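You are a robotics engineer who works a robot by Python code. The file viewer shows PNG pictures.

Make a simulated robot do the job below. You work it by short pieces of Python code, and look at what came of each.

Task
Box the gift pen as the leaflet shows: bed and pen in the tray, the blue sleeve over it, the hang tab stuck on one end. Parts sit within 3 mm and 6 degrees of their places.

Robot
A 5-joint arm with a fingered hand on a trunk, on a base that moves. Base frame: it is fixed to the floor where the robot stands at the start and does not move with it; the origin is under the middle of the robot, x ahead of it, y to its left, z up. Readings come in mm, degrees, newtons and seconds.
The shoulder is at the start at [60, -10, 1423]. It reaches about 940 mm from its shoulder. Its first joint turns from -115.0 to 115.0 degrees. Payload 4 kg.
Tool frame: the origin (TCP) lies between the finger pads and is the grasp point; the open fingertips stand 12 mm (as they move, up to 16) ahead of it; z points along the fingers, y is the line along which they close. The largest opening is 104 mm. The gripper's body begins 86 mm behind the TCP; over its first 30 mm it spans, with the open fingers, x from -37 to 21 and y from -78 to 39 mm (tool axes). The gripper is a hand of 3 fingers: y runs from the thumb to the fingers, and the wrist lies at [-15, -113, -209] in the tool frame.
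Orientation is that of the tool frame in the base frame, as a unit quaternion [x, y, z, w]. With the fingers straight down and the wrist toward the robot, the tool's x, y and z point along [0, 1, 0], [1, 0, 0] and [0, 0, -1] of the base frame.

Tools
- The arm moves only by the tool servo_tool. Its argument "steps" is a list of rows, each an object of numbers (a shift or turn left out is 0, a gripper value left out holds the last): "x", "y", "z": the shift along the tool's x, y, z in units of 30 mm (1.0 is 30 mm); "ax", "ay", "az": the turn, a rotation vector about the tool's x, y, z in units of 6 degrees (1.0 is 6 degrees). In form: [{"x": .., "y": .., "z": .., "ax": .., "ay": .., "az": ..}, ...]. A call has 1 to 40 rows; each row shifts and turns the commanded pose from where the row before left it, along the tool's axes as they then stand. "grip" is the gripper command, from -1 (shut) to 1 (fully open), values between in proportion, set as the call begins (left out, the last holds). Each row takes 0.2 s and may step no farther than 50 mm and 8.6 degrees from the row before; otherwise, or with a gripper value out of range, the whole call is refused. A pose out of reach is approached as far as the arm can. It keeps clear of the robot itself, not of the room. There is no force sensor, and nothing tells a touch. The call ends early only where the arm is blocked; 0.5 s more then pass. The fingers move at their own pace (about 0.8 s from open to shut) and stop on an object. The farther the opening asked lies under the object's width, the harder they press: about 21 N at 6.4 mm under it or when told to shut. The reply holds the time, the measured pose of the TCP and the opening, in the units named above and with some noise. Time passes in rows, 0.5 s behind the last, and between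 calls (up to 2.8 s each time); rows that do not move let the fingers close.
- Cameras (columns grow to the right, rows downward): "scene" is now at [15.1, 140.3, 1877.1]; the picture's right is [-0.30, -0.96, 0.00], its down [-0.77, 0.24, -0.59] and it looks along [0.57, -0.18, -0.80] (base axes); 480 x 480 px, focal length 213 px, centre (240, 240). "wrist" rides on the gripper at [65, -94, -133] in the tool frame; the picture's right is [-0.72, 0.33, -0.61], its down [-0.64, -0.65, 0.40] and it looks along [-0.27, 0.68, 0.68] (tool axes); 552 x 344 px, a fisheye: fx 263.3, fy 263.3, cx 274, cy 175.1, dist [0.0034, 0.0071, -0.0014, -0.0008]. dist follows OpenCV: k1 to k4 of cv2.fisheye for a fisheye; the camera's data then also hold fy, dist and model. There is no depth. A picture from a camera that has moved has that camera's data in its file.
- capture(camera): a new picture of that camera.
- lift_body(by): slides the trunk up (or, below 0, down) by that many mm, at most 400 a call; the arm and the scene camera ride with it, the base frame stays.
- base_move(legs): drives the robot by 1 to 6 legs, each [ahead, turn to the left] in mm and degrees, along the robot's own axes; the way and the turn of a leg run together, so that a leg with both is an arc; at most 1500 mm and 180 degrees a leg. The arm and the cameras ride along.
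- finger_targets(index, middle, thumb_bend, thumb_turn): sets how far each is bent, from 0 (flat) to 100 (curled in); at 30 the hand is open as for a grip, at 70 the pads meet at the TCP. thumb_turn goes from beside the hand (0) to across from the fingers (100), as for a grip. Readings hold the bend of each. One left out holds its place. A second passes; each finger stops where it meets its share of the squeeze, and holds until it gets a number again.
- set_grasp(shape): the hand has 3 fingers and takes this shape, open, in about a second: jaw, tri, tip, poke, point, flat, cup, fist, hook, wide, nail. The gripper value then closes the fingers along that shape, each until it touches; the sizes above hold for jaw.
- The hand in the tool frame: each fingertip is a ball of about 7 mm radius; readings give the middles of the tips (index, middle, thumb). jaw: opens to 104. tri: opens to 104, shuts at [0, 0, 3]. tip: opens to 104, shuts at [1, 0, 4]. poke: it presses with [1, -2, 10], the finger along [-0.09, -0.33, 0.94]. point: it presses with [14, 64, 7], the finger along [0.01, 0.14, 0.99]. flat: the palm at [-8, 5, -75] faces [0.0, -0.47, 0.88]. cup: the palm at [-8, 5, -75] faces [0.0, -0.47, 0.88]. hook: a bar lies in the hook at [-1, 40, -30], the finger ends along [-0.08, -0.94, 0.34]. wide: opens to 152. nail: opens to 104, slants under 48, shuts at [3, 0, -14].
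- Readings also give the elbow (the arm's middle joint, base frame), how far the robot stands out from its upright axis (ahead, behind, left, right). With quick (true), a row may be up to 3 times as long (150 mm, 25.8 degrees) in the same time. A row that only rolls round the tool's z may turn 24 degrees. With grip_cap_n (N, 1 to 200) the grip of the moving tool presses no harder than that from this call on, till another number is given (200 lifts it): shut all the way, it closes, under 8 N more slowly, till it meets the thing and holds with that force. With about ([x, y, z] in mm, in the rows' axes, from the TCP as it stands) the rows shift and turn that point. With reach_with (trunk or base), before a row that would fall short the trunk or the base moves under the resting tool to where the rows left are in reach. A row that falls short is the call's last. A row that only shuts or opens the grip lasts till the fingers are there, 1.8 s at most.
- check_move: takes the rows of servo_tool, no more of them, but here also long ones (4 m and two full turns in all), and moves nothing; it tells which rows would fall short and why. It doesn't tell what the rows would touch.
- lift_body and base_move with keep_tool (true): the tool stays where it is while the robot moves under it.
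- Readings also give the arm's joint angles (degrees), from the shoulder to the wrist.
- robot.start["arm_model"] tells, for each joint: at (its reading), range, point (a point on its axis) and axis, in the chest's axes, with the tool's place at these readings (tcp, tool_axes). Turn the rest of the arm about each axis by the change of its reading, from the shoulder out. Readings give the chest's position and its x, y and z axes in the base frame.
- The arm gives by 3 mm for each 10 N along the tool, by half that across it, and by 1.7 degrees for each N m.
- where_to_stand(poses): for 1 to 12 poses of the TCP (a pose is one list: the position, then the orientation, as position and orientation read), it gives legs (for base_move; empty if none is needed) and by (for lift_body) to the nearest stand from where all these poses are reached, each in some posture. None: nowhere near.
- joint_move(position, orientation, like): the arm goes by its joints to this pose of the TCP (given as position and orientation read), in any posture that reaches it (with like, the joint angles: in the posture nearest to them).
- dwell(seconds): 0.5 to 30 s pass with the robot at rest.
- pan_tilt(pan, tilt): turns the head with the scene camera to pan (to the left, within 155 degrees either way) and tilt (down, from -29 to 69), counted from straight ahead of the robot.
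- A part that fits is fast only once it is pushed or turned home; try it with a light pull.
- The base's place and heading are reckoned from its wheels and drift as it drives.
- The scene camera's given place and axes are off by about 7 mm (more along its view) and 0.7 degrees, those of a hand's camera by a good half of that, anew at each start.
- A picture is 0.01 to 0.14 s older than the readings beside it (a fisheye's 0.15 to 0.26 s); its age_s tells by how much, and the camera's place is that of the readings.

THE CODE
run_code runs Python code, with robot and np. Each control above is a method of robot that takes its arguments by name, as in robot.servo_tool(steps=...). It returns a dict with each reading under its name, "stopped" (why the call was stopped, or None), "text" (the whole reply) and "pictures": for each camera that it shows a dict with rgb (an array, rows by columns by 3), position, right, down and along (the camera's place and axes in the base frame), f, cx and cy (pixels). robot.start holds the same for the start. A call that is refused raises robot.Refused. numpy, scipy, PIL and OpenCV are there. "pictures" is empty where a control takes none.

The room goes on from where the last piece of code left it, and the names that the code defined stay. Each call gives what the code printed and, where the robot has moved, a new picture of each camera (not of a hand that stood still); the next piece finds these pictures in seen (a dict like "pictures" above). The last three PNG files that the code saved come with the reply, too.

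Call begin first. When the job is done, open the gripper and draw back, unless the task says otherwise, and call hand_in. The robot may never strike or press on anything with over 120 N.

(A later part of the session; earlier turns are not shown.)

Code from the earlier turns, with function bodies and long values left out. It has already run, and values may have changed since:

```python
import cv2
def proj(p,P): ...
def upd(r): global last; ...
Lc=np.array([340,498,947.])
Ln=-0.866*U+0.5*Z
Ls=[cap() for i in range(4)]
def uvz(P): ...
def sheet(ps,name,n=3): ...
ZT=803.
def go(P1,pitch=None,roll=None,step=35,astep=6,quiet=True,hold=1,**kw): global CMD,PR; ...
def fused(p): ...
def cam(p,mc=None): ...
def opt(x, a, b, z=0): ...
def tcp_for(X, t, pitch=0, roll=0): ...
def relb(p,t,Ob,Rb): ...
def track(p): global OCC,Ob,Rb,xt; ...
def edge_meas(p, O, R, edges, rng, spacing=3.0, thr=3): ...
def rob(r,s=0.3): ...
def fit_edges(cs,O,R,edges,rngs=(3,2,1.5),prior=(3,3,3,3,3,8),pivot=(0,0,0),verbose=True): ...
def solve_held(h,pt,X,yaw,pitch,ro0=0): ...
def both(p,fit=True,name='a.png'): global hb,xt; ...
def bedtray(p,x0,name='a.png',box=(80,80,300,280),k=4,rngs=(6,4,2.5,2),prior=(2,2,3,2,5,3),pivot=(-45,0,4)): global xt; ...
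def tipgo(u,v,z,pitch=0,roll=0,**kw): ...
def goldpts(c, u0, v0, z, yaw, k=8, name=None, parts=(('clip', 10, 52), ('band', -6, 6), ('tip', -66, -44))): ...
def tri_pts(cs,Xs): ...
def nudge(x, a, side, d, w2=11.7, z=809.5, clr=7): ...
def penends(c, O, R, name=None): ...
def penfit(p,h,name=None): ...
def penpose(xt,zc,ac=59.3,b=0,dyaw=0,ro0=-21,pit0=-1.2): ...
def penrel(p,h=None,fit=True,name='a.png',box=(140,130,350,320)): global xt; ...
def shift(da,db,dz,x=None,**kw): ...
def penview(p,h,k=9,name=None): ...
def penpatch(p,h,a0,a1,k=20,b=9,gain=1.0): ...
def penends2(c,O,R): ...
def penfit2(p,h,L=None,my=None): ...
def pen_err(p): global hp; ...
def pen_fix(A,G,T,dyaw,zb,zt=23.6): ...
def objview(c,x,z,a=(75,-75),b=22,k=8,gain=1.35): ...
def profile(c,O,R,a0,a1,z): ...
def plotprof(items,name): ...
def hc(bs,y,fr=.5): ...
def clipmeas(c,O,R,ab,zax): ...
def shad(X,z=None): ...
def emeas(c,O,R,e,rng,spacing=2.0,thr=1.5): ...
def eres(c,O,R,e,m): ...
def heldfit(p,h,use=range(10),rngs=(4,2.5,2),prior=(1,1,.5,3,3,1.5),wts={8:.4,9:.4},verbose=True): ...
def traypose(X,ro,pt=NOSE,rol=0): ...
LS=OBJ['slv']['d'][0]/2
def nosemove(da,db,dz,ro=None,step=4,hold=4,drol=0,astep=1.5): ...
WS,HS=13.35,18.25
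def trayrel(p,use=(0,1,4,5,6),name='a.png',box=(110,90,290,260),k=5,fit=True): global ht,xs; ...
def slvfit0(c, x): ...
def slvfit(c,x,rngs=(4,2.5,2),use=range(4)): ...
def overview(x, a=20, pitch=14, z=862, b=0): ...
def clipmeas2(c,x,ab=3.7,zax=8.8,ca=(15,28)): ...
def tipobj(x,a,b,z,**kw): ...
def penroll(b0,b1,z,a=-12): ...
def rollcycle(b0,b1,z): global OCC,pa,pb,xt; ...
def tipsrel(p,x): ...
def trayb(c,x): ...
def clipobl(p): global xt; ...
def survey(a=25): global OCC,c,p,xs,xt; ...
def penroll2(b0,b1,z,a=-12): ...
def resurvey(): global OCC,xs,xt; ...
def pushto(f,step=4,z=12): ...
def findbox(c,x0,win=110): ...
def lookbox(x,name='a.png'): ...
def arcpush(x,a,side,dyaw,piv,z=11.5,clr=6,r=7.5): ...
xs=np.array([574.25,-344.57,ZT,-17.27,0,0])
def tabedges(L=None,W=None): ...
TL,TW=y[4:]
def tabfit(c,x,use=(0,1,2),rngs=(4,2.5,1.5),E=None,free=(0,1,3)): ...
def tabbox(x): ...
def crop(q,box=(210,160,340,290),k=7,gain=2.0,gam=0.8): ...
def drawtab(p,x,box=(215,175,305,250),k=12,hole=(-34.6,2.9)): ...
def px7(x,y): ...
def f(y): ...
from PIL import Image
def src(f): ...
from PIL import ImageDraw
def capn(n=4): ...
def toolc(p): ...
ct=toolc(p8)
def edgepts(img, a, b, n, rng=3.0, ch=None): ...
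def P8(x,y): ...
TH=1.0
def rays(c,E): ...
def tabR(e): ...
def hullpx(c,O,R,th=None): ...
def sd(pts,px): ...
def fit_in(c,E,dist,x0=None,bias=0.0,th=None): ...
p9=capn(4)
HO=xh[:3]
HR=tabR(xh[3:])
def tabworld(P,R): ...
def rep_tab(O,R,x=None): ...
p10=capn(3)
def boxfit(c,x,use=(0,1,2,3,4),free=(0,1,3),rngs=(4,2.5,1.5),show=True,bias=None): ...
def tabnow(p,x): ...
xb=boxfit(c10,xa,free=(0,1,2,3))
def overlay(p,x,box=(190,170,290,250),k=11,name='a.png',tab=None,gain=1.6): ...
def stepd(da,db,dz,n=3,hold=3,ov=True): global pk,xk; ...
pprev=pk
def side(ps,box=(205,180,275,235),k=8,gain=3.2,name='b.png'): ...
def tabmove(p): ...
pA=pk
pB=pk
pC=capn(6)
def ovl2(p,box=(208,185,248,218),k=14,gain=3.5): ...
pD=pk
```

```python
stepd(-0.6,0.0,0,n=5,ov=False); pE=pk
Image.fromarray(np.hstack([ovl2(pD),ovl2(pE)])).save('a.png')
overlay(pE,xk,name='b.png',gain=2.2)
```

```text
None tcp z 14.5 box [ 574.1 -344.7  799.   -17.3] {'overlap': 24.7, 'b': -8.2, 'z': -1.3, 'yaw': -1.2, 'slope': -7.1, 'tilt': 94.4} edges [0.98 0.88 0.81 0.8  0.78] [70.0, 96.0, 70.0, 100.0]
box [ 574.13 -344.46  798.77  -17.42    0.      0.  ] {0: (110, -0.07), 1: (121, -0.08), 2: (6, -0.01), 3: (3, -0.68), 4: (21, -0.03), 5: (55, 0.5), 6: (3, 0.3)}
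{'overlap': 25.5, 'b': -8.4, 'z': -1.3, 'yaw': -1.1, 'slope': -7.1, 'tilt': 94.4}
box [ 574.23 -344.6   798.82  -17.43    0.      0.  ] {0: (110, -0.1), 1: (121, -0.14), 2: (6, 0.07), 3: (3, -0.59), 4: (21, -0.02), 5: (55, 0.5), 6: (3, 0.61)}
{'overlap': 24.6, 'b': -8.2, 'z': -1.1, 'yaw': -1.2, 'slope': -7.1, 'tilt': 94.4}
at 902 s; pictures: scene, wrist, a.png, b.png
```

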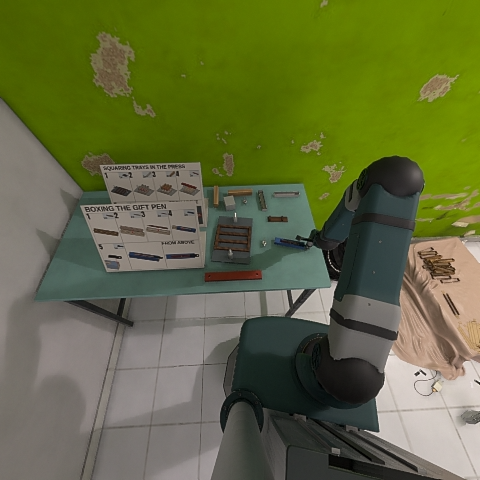

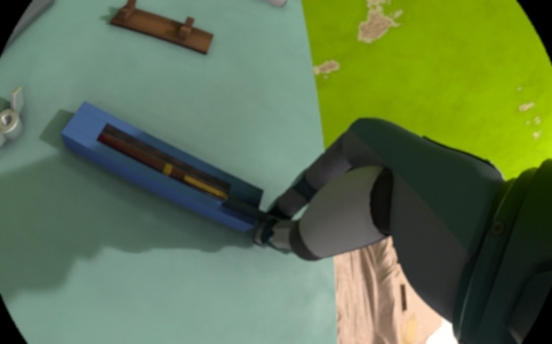

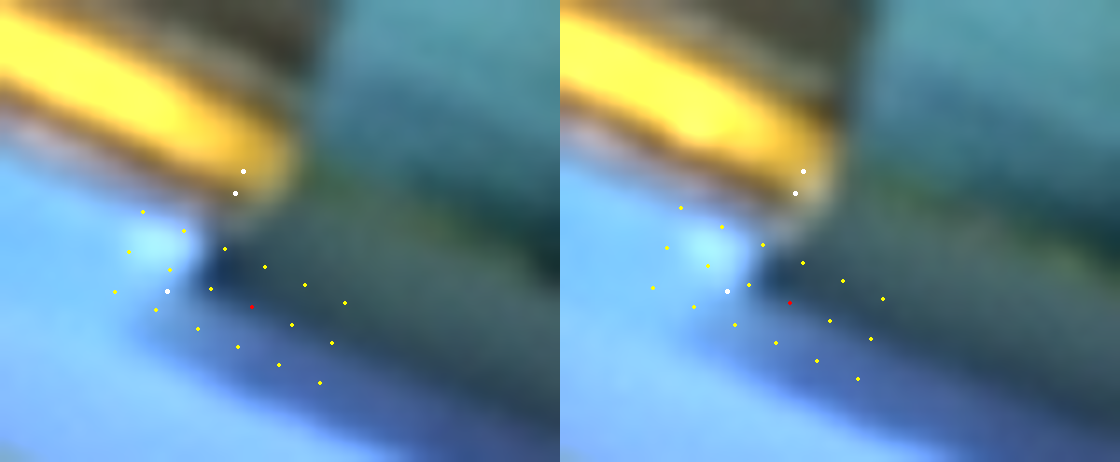

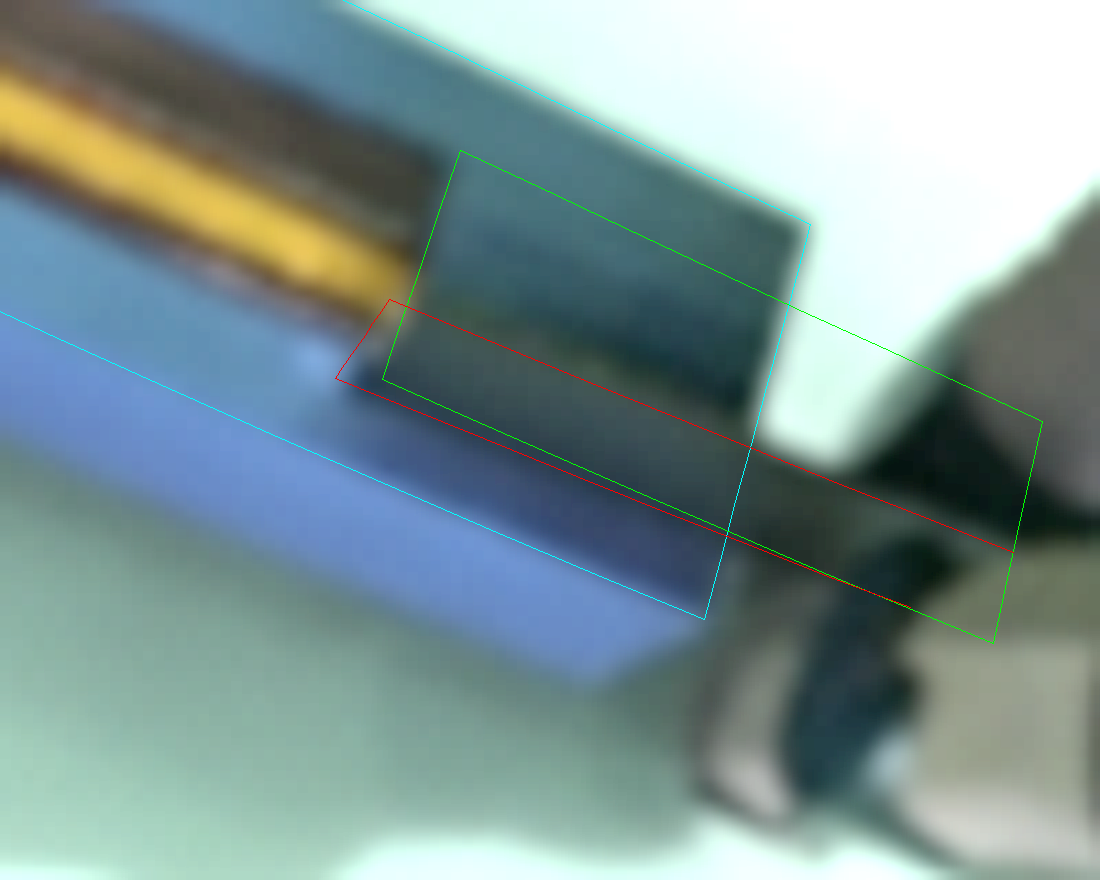

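```python
r=upd(robot.finger_targets(index=58)); print(r['stopped'],r['bend'],r['fingertips'],r['finger_gap'])
r=upd(robot.dwell(seconds=1.0)); print(r['bend'],r['fingertips'],r['position'])
pF=capn(5); xk=boxfit(cam(pF),xb,use=(0,1,2,4),free=(0,1,2,3))
overlay(pF,xk,name='b.png',gain=2.2,box=(200,170,300,250))
```

```text
None [71.0, 96.0, 70.0, 100.0] [[2.0, 1.9, 2.8], [-9.1, -3.5, -51.2], [-1.2, -7.3, 4.0]] 0.0
[70.0, 96.0, 70.0, 100.0] [[1.5, 5.3, 3.0], [-9.1, -3.5, -51.2], [-1.2, -7.3, 4.0]] [679.0, -93.8, 815.0]
box [ 574.25 -344.57  798.88  -17.41    0.      0.  ] {0: (110, -0.09), 1: (121, -0.1), 2: (1, 0.09), 3: (4, -0.53), 4: (21, -0.04), 5: (55, 0.51), 6: (3, -0.52)}
at 907 s; pictures: scene, wrist, b.png
```

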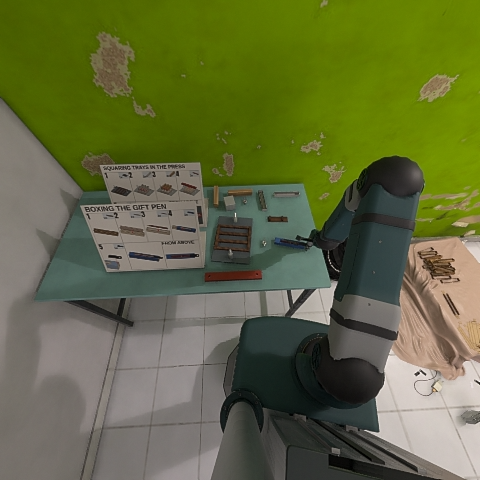

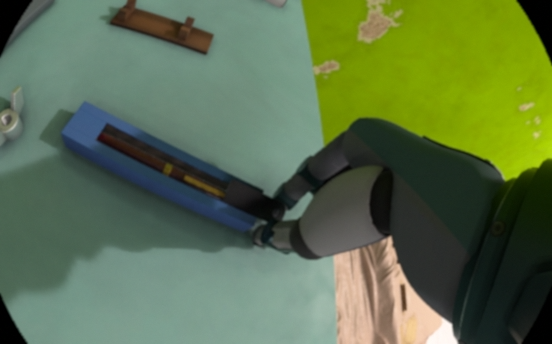

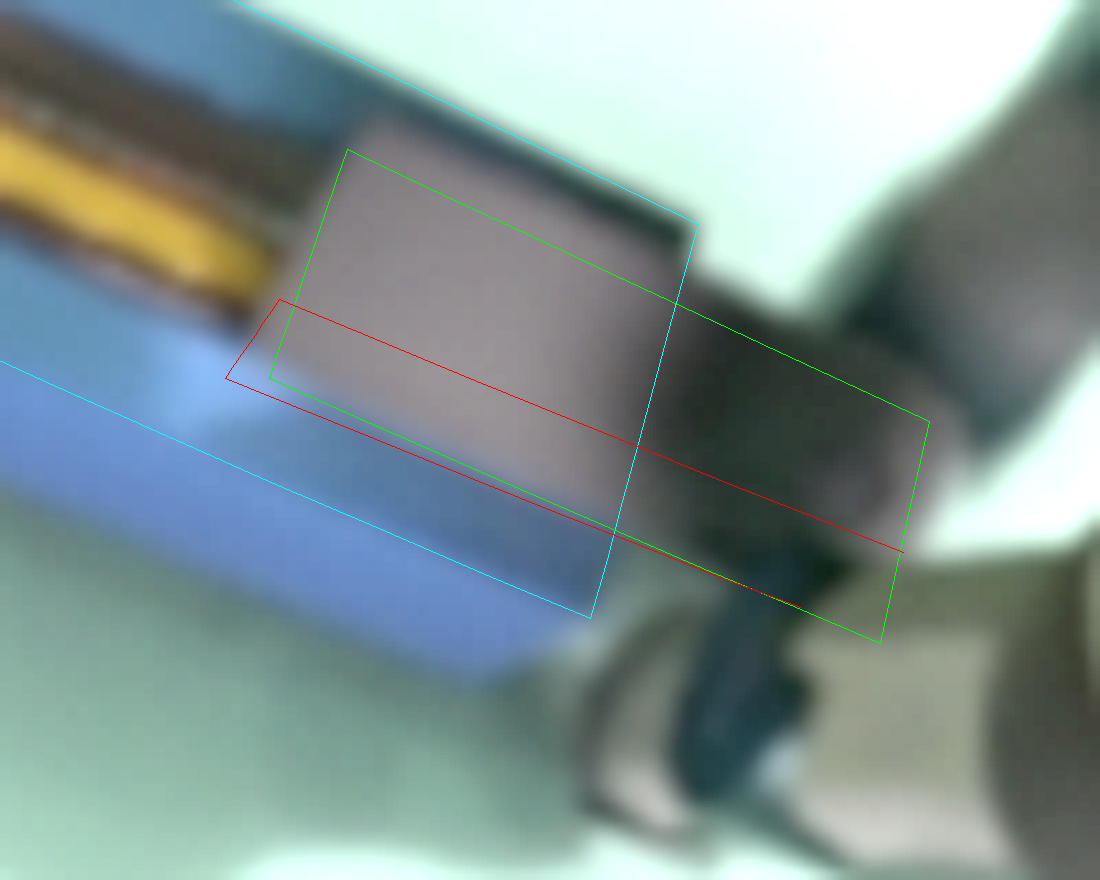

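```python
pG=capn(4); r=upd(robot.dwell(seconds=0.5)); print(r['t'],r['bend'],r['fingertips'],r['position'])
xk=boxfit(cam(pG),xb,use=(0,1,4),free=(0,1,3))
overlay(pG,xk,name='b.png',gain=2.2,box=(200,160,300,250),tab=False)
```

```text
908.6 [65.0, 96.0, 70.0, 100.0] [[3.4, 15.2, 2.8], [-9.1, -3.5, -51.2], [-1.1, -5.6, 4.1]] [679.0, -93.8, 815.0]
box [ 574.27 -344.59  798.87  -17.41    0.      0.  ] {0: (110, -0.12), 1: (121, -0.15), 3: (4, -0.65), 4: (21, -0.03), 5: (55, 0.54), 6: (1, -1.97)}
at 909 s; pictures: scene, wrist, b.png
```

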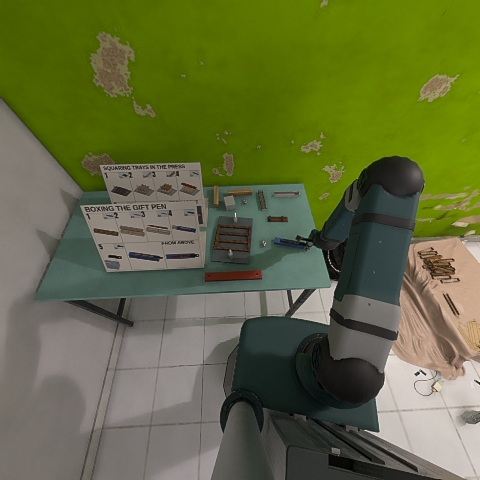

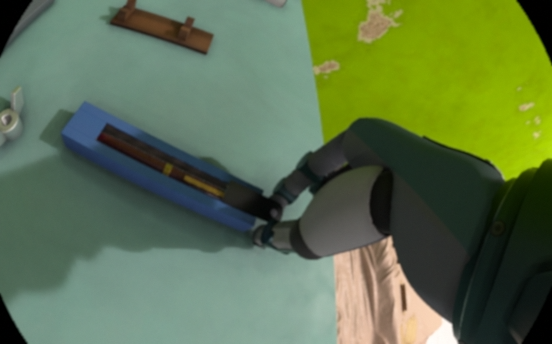

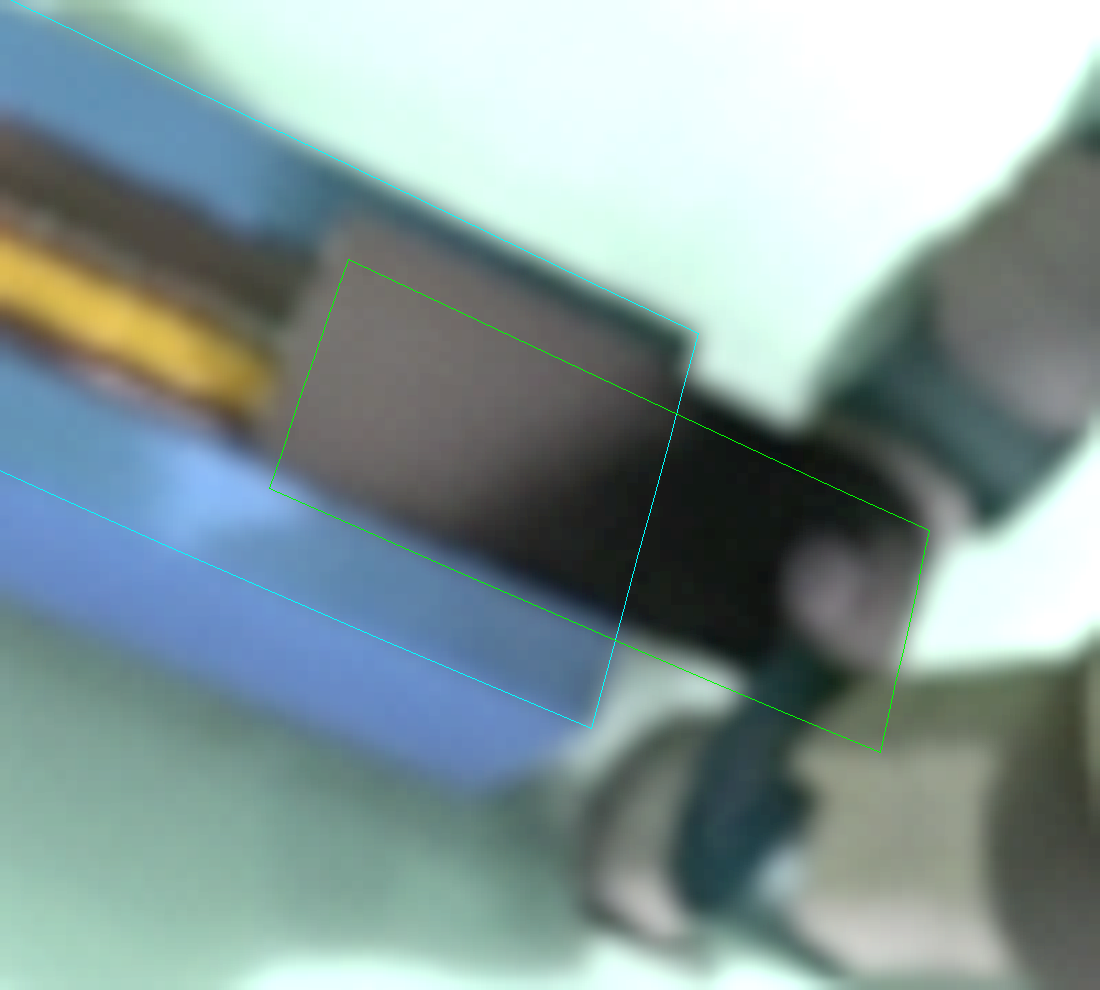

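```python
r=upd(robot.dwell(seconds=2.0)); print(r['t'],r['bend'],r['fingertips'],r['position'])
pH=capn(5)
xk=boxfit(cam(pH),xb,use=(0,1,4),free=(0,1,3))
overlay(pH,xk,name='b.png',gain=2.2,box=(200,160,300,250),tab=False)
```

```text
911.4 [58.0, 96.0, 71.0, 100.0] [[6.1, 23.3, 4.0], [-9.1, -3.5, -51.2], [-1.1, -5.6, 4.1]] [679.0, -93.8, 815.1]
box [ 574.51 -344.69  798.87  -17.36    0.      0.  ] {0: (110, -0.17), 1: (121, -0.2), 2: (3, -0.23), 3: (4, -0.05), 4: (21, -0.09), 5: (55, 0.61)}
at 911 s; pictures: scene, wrist, b.png
```

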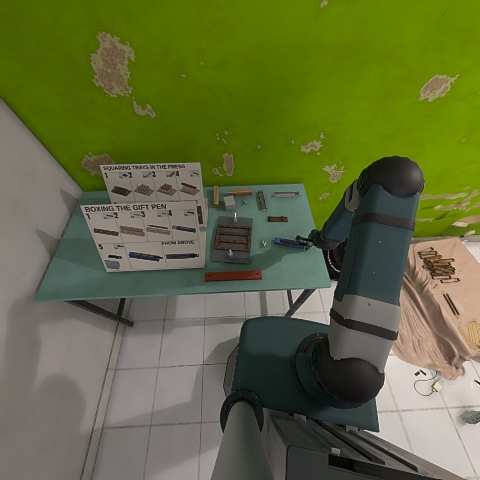

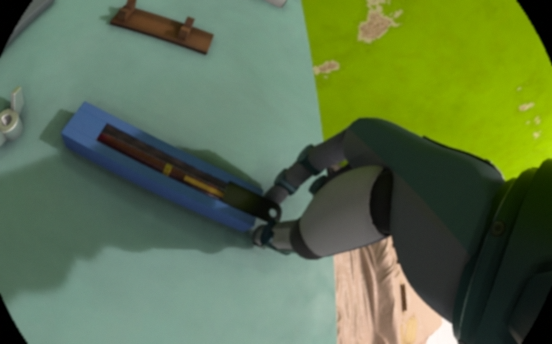

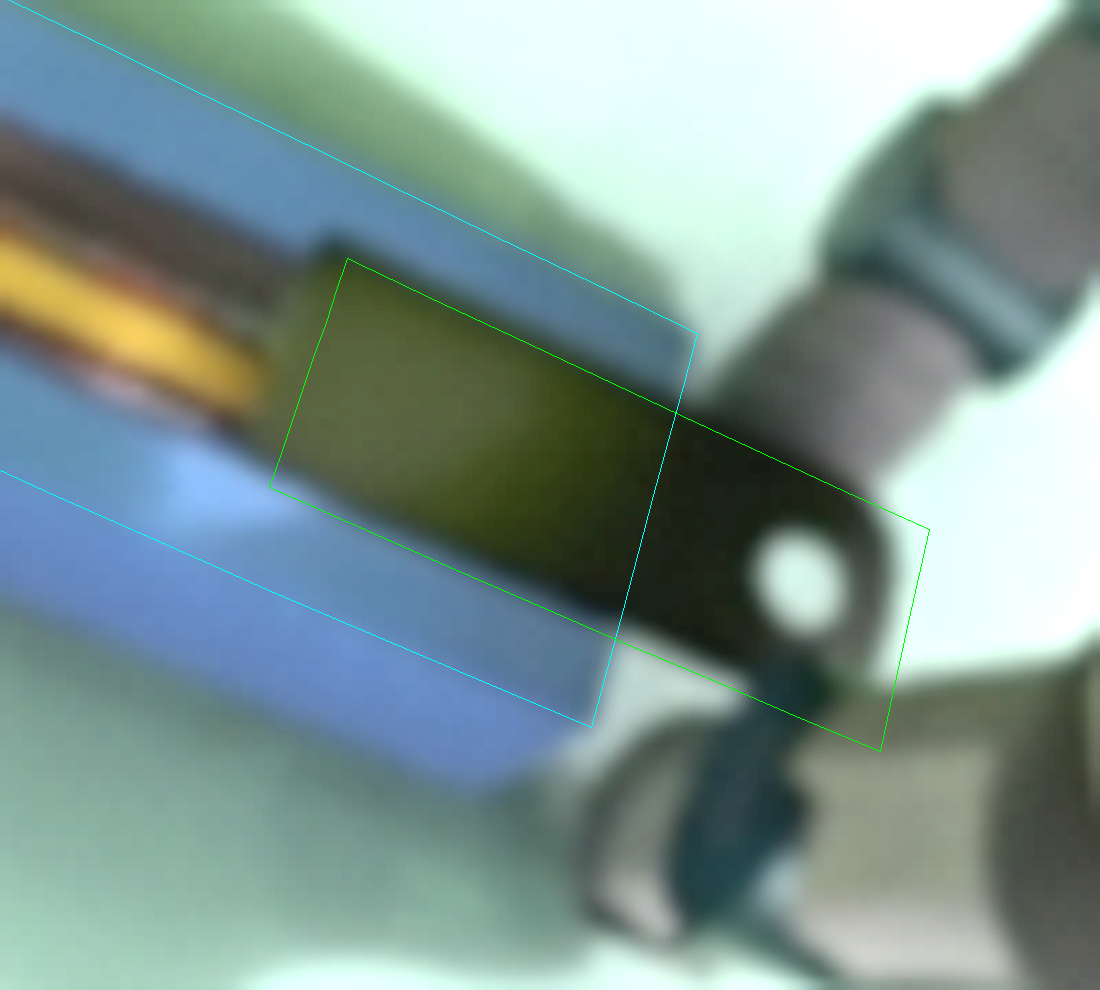

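```python
r=upd(robot.finger_targets(thumb_bend=63)); r=upd(robot.dwell(seconds=2.5)); print(r['t'],r['bend'],r['fingertips'])
pI=capn(2); overlay(pI,xk,name='b.png',gain=2.0,box=(200,160,310,270),k=9,tab=False)
```

```text
914.8 [58.0, 96.0, 72.0, 100.0] [[6.1, 23.3, 4.0], [-9.1, -3.5, -51.2], [-0.3, -7.4, 3.4]]
at 915 s; pictures: scene, wrist, b.png
```

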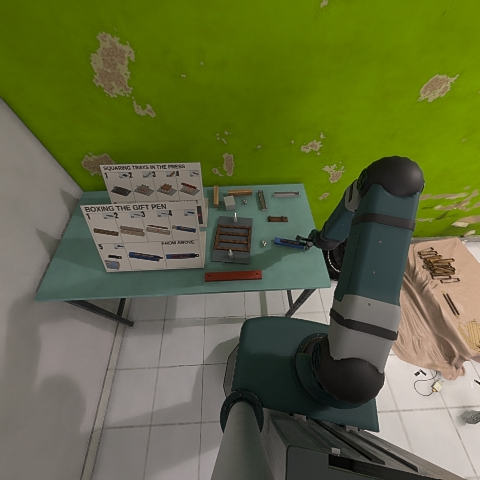

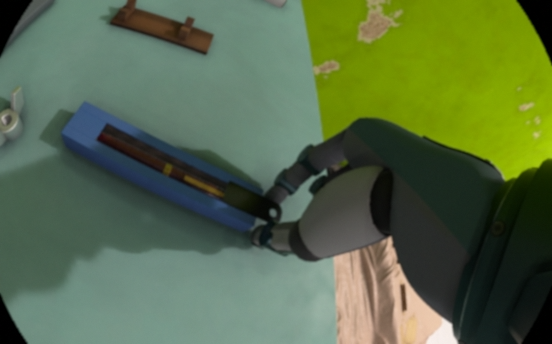

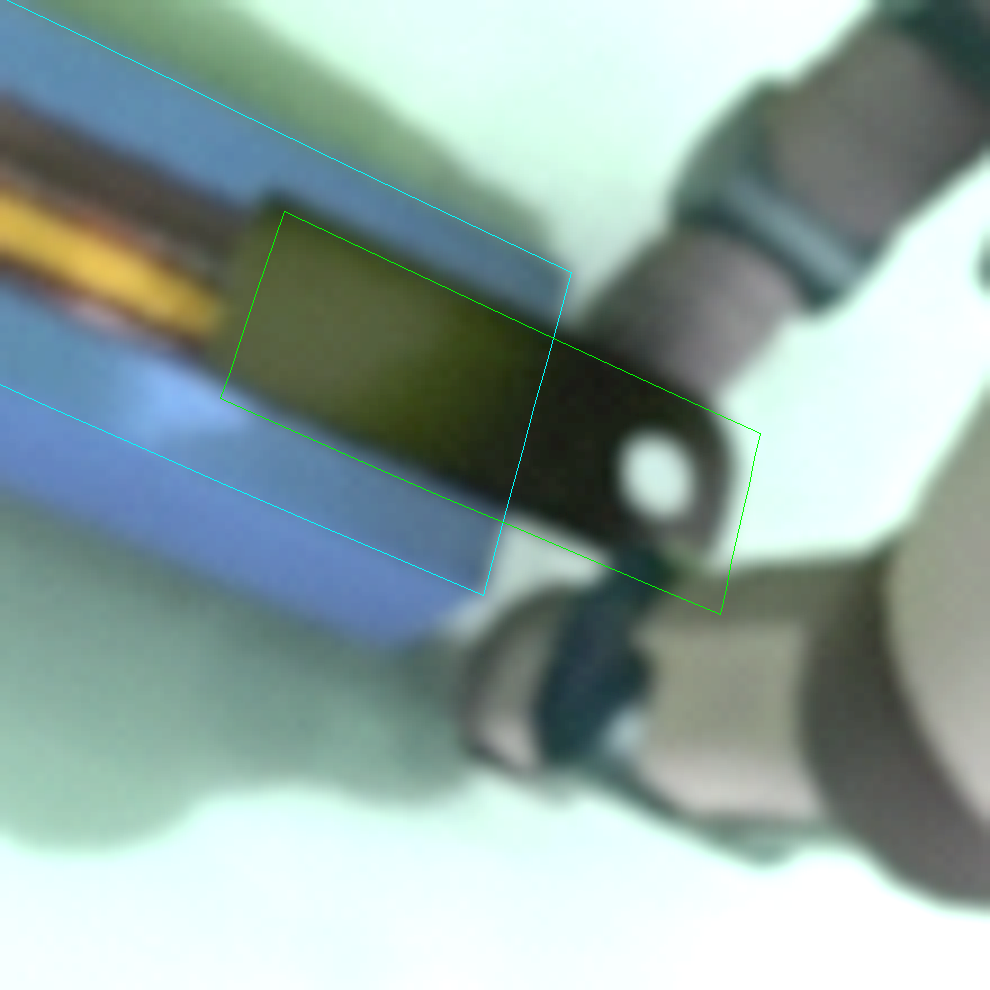

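```python
r=upd(robot.dwell(seconds=3)); print(r['t'],r['bend'],r['fingertips'])
if r['fingertips'][2][1]<-11:
    r=shift(-24,-1,0.5,x=xs,step=4,hold=2)
    r=shift(0,0,22,x=xs,step=8,hold=4)
    print(r['stopped'],r['bend'],r['fingertips'])
pI=capn(4); xk=boxfit(cam(pI),xb,use=(0,1,4),free=(0,1,2,3))
overlay(pI,xk,name='b.png',gain=2.0,box=(170,160,290,270),k=9,tab=False)
```

```text
917.8 [58.0, 96.0, 72.0, 100.0] [[6.1, 23.3, 4.0], [-9.1, -3.5, -51.2], [-0.3, -7.4, 3.4]]
box [ 573.72 -345.18  800.3   -17.33    0.      0.  ] {0: (111, -0.0), 1: (122, 0.01), 2: (2, 1.38), 3: (4, 1.66), 4: (21, -0.09), 5: (56, 0.55)}
at 918 s; pictures: scene, wrist, b.png
```

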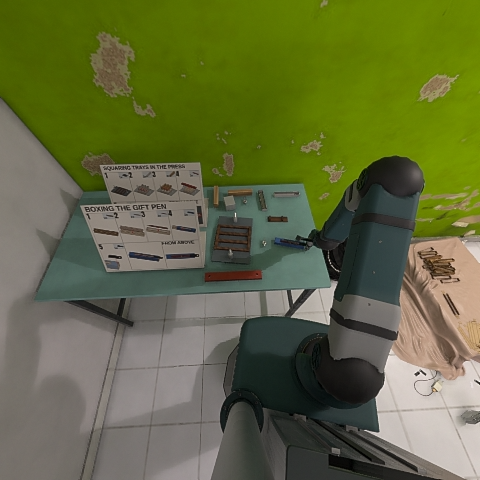

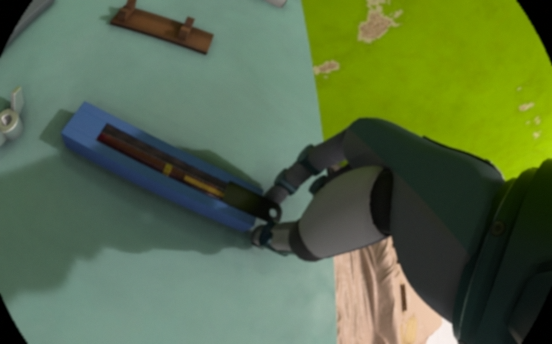

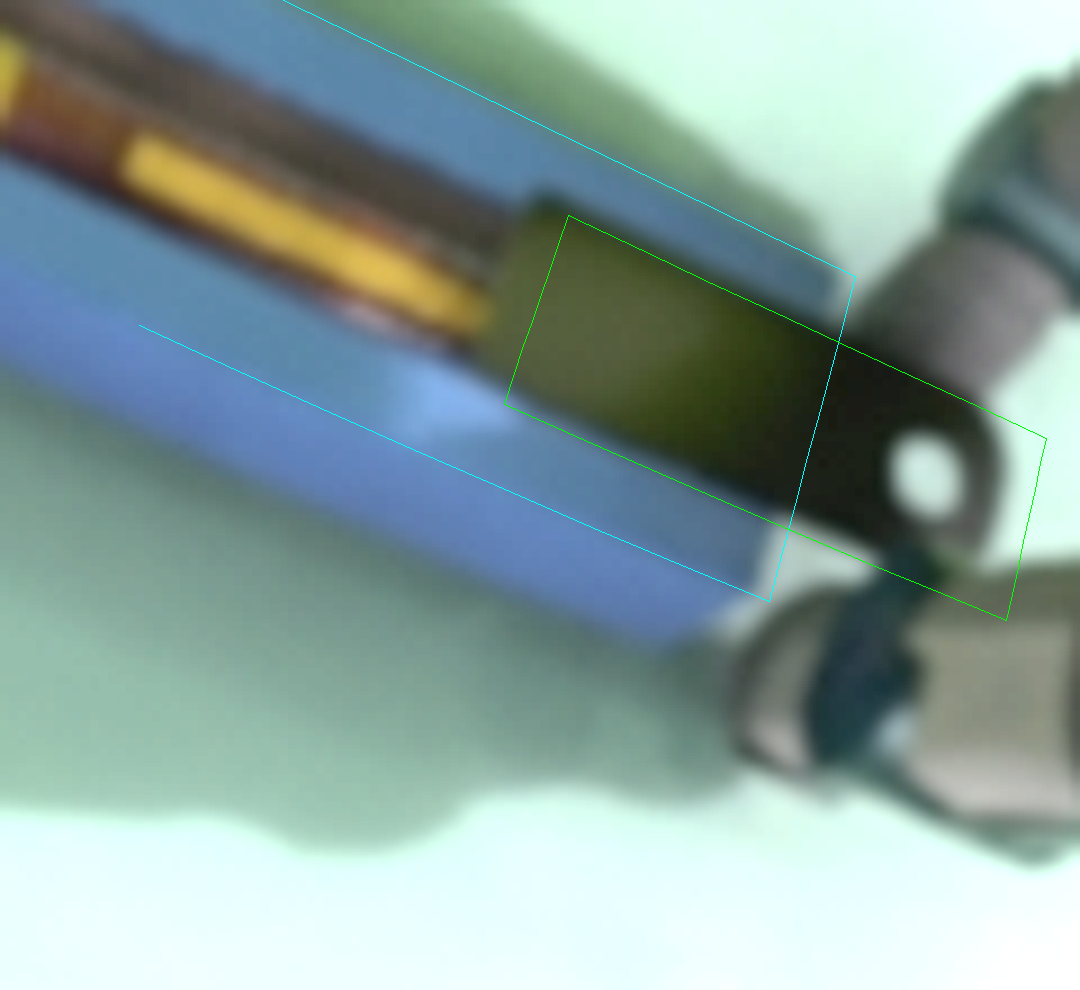

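```python
r=upd(robot.finger_targets(thumb_bend=55)); print(r['text'][:420])
r=upd(robot.dwell(seconds=3)); print(r['t'],r['bend'],r['fingertips'])
pI=capn(2); overlay(pI,xk,name='b.png',gain=2.0,box=(200,160,310,270),k=9,tab=False)
```

```text
t: 918.7
position: [679.0, -93.8, 815.1]
orientation: [0.709, 0.7, -0.008, -0.082]
finger_gap: 17.2
shape: fingers
bend: [58.0, 96.0, 72.0, 100.0]
fingertips: [[6.1, 23.3, 4.0], [-9.1, -3.5, -51.2], [-0.1, -7.5, 3.6]]
joint angles: [5.7, 53.2, 0.0, 117.1, 0.0, -20.5, 11.9]
elbow: [497.5, -143.3, 1375.7]
trunk travel left (down, up): [-716.0, 274.0]
robot x, y, heading: [148.6, -203.2, 14.8]
stands out: [596.0, 286.0,
921.7 [58.0, 96.0, 68.0, 100.0] [[6.1, 23.3, 4.0], [-9.1, -3.5, -51.2], [-1.1, -13.7, 3.6]]
at 922 s; pictures: scene, wrist, b.png
```

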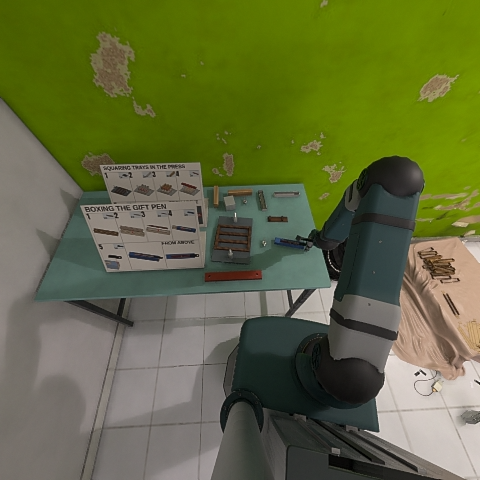

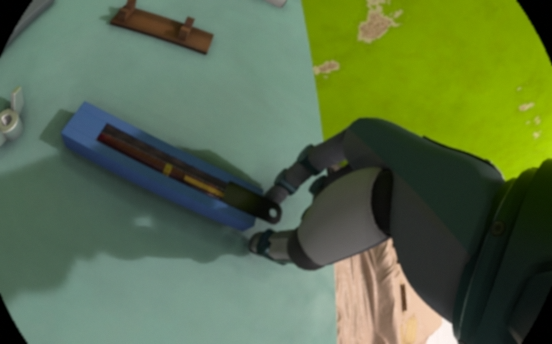

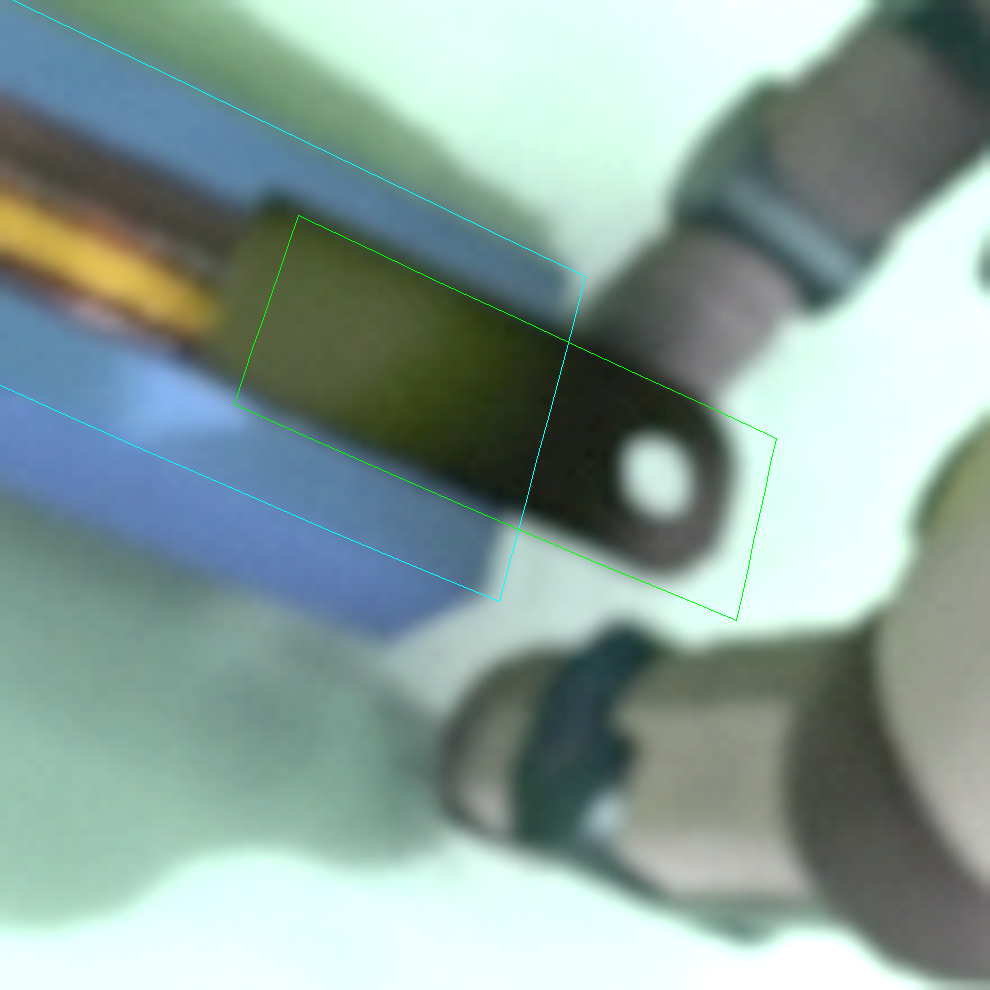

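```python
r=upd(robot.dwell(seconds=1.5)); print(r['t'],r['bend'],r['fingertips'])
r=shift(-2,2.5,0.5,x=xs,step=2,hold=1)
r=shift(-22,0,0.5,x=xs,step=5,hold=1)
r=shift(0,0,24,x=xs,step=8,hold=4)
print(r['stopped'],r['bend'],r['fingertips'])
pI=capn(4); xk=boxfit(cam(pI),xb,use=(0,1,2,3,4),free=(0,1,2,3))
overlay(pI,xk,name='b.png',gain=2.0,box=(170,160,290,270),k=9,tab=False)
```

```text
923.2 [58.0, 96.0, 68.0, 100.0] [[6.1, 23.3, 4.0], [-9.1, -3.5, -51.2], [-1.1, -13.7, 3.6]]
None [58.0, 96.0, 68.0, 100.0] [[4.9, 23.8, 3.3], [-9.1, -3.5, -51.2], [-1.1, -13.7, 3.6]]
box [ 574.86 -344.78  799.05  -17.36    0.      0.  ] {0: (98, -0.18), 1: (109, -0.17), 2: (4, -0.07), 3: (4, 0.08), 4: (19, 0.0), 5: (48, 0.45)}
at 927 s; pictures: scene, wrist, b.png
```

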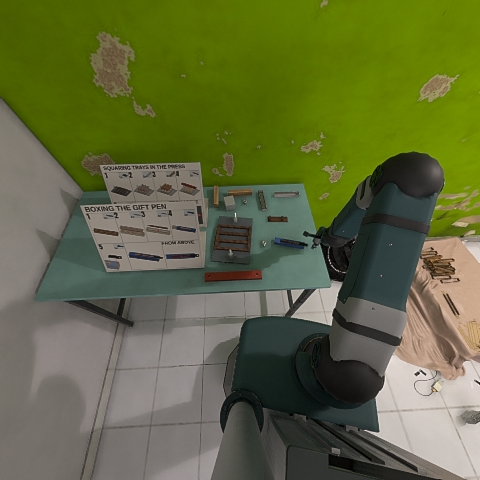

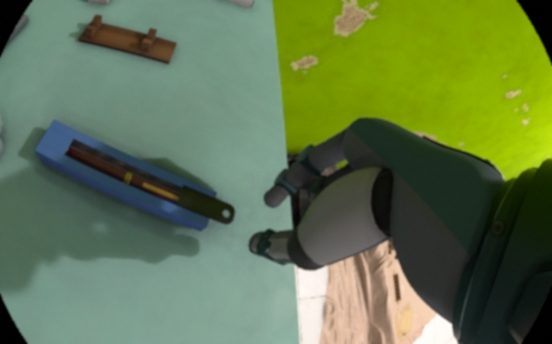

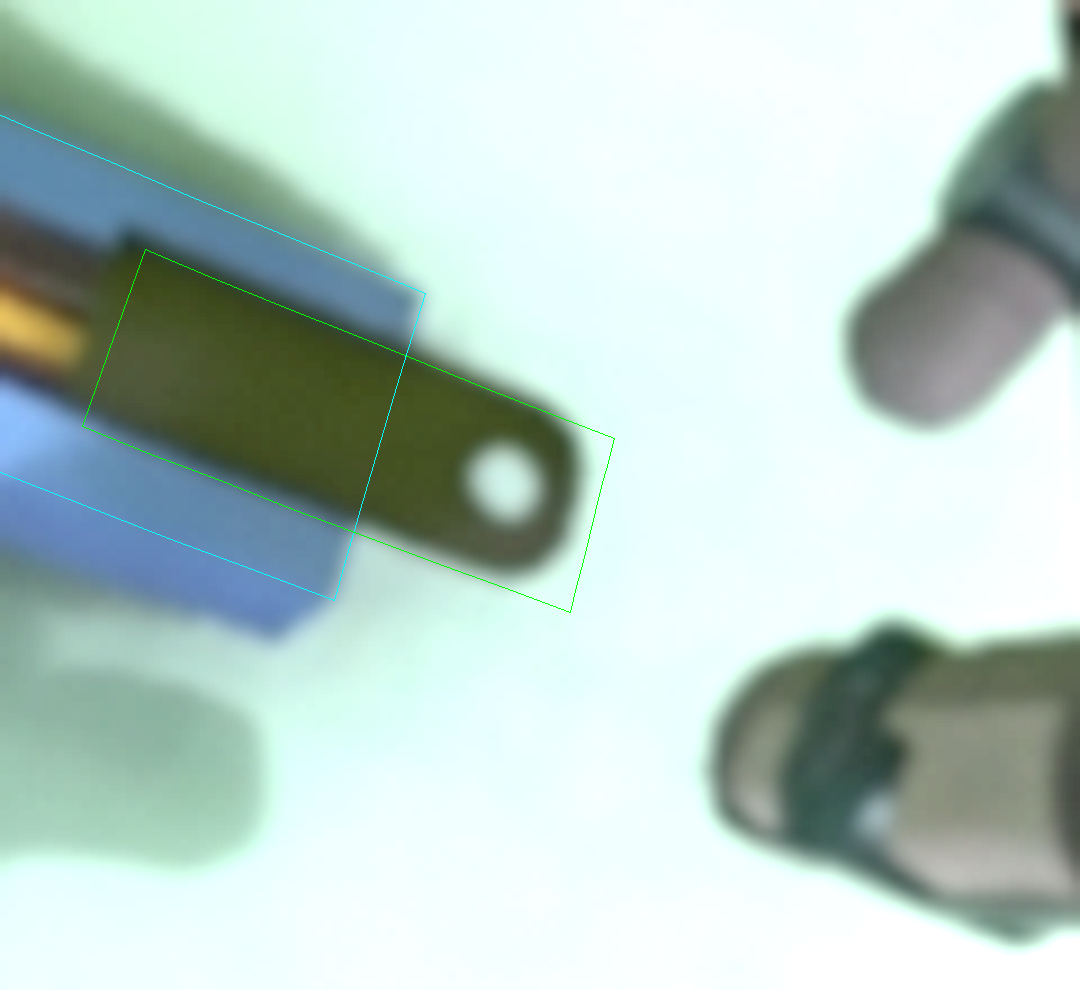

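```python
r=shift(-20,0,30,x=xs,step=12,hold=1,grip_cap_n=20)
r=upd(robot.set_grasp(shape='poke')); print(r['bend'],r['fingertips'])
CT=np.array(ct['position'])
def camover(a,b,h,pitch=38,roll=0,x=None):
    x=xs if x is None else x
    P_=tcp_for(opt(x,a,b,h),CT,pitch,roll); print('tcp',uvz(P_)-[0,0,ZT])
    return go(P_,pitch,roll,step=15,astep=4,hold=4)
r=camover(-LS+10,0,192)
pJ=capn(6); cJ=cam(pJ); xJ=boxfit(cJ,xb,use=(0,1,2,3,4),free=(0,1,2,3))
Image.fromarray(objview(cJ,xJ,HS+0.8,a=(-20,-95),b=22,k=14,gain=1.6)).save('a.png')
```

```text
[69.0, 91.0, 100.0, 91.0] [[1.6, 3.1, 3.7], [-10.0, -2.9, -43.9], [13.2, 1.2, -36.5]]
tcp [ 522.47 -459.57   29.07]
box [ 573.83 -345.11  799.18  -17.21    0.      0.  ] {1: (111, -0.03), 2: (6, -0.16), 3: (5, 0.15), 4: (21, -0.02), 5: (46, 1.04)}
cam in obj [-55.33  -0.09 190.36]
at 933 s; pictures: scene, wrist, a.png
```

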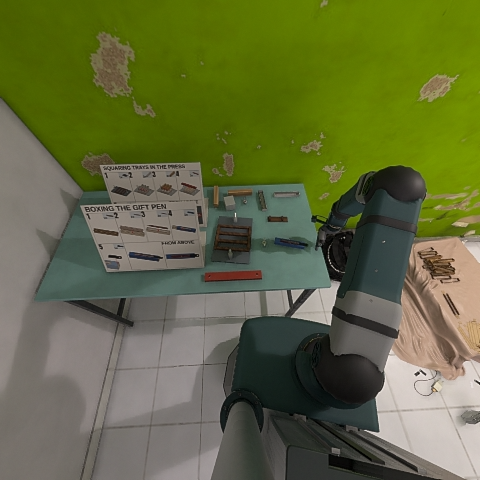

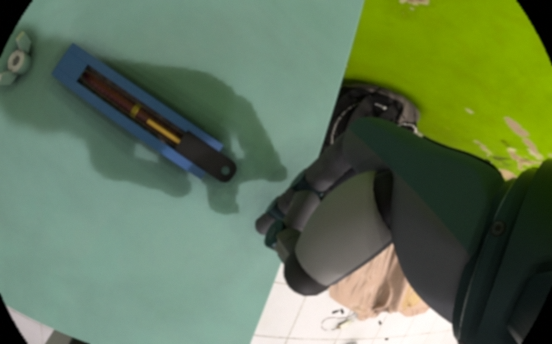

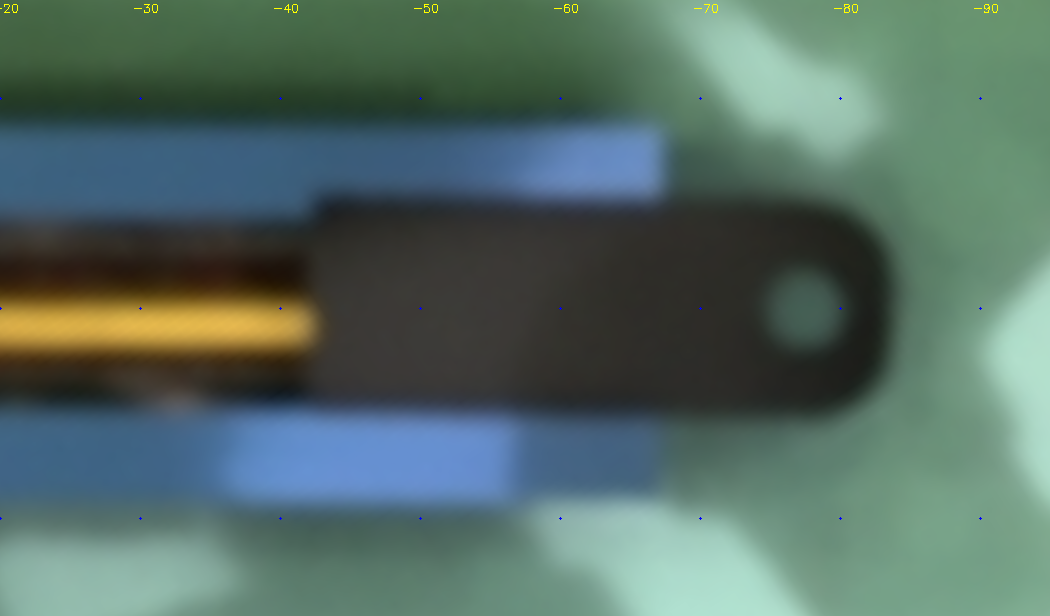

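```python
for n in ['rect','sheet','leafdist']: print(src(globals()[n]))
pics={k:v for k,v in globals().items() if isinstance(v,dict) and 'rgb' in v and 'position' in v}
for k,v in pics.items():
    print(k,uvz(np.array(v['position'])).round(0),np.round(v['along'],2),v['rgb'].shape[1],end=' | ')
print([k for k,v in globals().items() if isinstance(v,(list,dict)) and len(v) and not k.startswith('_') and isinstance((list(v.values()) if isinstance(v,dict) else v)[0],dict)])
```

```text
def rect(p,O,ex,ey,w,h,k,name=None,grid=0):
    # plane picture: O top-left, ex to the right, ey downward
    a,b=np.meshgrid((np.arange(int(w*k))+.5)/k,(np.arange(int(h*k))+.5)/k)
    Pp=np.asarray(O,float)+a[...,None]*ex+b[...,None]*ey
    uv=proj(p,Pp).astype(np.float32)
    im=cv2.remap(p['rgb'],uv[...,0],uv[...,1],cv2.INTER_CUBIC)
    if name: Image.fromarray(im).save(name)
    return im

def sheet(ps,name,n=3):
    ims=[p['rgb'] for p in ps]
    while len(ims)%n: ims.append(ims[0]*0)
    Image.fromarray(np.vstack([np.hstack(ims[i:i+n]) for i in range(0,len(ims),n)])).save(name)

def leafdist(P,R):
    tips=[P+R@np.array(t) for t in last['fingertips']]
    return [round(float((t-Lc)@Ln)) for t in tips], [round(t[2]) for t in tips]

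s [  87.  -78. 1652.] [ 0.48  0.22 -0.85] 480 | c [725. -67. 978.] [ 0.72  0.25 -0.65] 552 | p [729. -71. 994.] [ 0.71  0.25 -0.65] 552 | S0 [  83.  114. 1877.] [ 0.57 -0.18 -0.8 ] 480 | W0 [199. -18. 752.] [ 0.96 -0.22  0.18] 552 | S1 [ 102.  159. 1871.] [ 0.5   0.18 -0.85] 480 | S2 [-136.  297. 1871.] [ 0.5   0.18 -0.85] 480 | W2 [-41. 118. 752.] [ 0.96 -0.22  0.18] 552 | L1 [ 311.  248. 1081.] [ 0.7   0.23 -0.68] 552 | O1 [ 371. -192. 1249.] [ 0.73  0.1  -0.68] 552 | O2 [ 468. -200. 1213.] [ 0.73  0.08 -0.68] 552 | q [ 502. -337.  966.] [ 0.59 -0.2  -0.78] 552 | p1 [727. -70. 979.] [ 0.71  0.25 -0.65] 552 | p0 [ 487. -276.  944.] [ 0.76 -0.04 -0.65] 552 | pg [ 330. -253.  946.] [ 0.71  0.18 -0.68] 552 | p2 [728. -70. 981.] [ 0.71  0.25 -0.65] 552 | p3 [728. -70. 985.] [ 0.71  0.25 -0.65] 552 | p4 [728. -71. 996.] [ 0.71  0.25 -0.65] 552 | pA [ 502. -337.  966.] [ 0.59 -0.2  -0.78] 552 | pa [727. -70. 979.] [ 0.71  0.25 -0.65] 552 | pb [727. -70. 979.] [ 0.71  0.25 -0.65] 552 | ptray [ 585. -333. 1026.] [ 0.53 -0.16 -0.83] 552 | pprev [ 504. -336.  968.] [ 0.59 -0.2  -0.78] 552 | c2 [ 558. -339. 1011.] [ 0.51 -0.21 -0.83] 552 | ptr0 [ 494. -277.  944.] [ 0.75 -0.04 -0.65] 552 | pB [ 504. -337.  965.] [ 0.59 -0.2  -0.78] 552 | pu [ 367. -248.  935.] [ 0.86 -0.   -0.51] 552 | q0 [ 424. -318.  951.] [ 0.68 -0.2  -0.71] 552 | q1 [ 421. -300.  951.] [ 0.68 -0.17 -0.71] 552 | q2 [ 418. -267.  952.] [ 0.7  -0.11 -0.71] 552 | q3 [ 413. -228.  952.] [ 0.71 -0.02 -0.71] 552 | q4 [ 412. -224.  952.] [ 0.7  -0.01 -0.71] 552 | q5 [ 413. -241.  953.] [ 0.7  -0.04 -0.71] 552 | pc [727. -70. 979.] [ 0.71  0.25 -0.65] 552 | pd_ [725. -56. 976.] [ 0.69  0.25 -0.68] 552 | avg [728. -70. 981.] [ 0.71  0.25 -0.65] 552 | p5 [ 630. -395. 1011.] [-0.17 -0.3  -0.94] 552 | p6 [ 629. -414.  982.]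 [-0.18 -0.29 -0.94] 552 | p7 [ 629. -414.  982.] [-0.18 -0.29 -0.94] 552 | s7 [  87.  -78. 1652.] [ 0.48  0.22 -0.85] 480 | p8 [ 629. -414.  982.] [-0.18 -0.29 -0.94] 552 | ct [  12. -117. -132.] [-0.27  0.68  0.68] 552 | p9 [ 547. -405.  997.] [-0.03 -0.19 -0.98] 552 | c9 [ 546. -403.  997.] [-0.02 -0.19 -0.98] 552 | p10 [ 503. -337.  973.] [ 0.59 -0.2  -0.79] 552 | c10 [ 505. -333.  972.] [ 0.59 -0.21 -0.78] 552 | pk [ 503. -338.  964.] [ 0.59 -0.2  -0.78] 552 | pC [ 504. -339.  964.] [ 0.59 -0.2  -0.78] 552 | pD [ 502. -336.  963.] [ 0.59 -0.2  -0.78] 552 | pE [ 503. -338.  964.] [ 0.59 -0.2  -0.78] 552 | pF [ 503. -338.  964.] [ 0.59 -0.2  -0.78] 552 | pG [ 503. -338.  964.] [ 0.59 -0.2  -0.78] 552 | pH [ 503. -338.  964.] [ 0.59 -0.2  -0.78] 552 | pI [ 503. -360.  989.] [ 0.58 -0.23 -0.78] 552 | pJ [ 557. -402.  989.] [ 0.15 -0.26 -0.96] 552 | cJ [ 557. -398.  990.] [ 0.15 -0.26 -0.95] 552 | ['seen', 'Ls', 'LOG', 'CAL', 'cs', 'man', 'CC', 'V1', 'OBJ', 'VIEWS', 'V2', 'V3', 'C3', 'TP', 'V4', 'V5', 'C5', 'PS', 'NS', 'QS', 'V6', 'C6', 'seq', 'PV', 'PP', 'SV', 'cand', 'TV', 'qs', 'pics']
at 933 s; pictures: none, as the robot has not moved
```

```python
print(len(Ls),[(uvz(np.array(q['position'])).round(0),np.round(q['along'],2)) for q in Ls]); print(Lc,Ln)
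sheet(Ls,'a.png',n=2)
```

```text
4 [(array([ 319.,  135., 1049.]), array([ 0.83,  0.04, -0.55])), (array([ 319.,  135., 1049.]), array([ 0.83,  0.04, -0.55])), (array([ 319.,  135., 1049.]), array([ 0.83,  0.04, -0.55])), (array([ 319.,  135., 1049.]), array([ 0.83,  0.04, -0.55]))]
[340. 498. 947.] [-0.75 -0.43  0.5 ]
at 933 s; pictures: a.png
```

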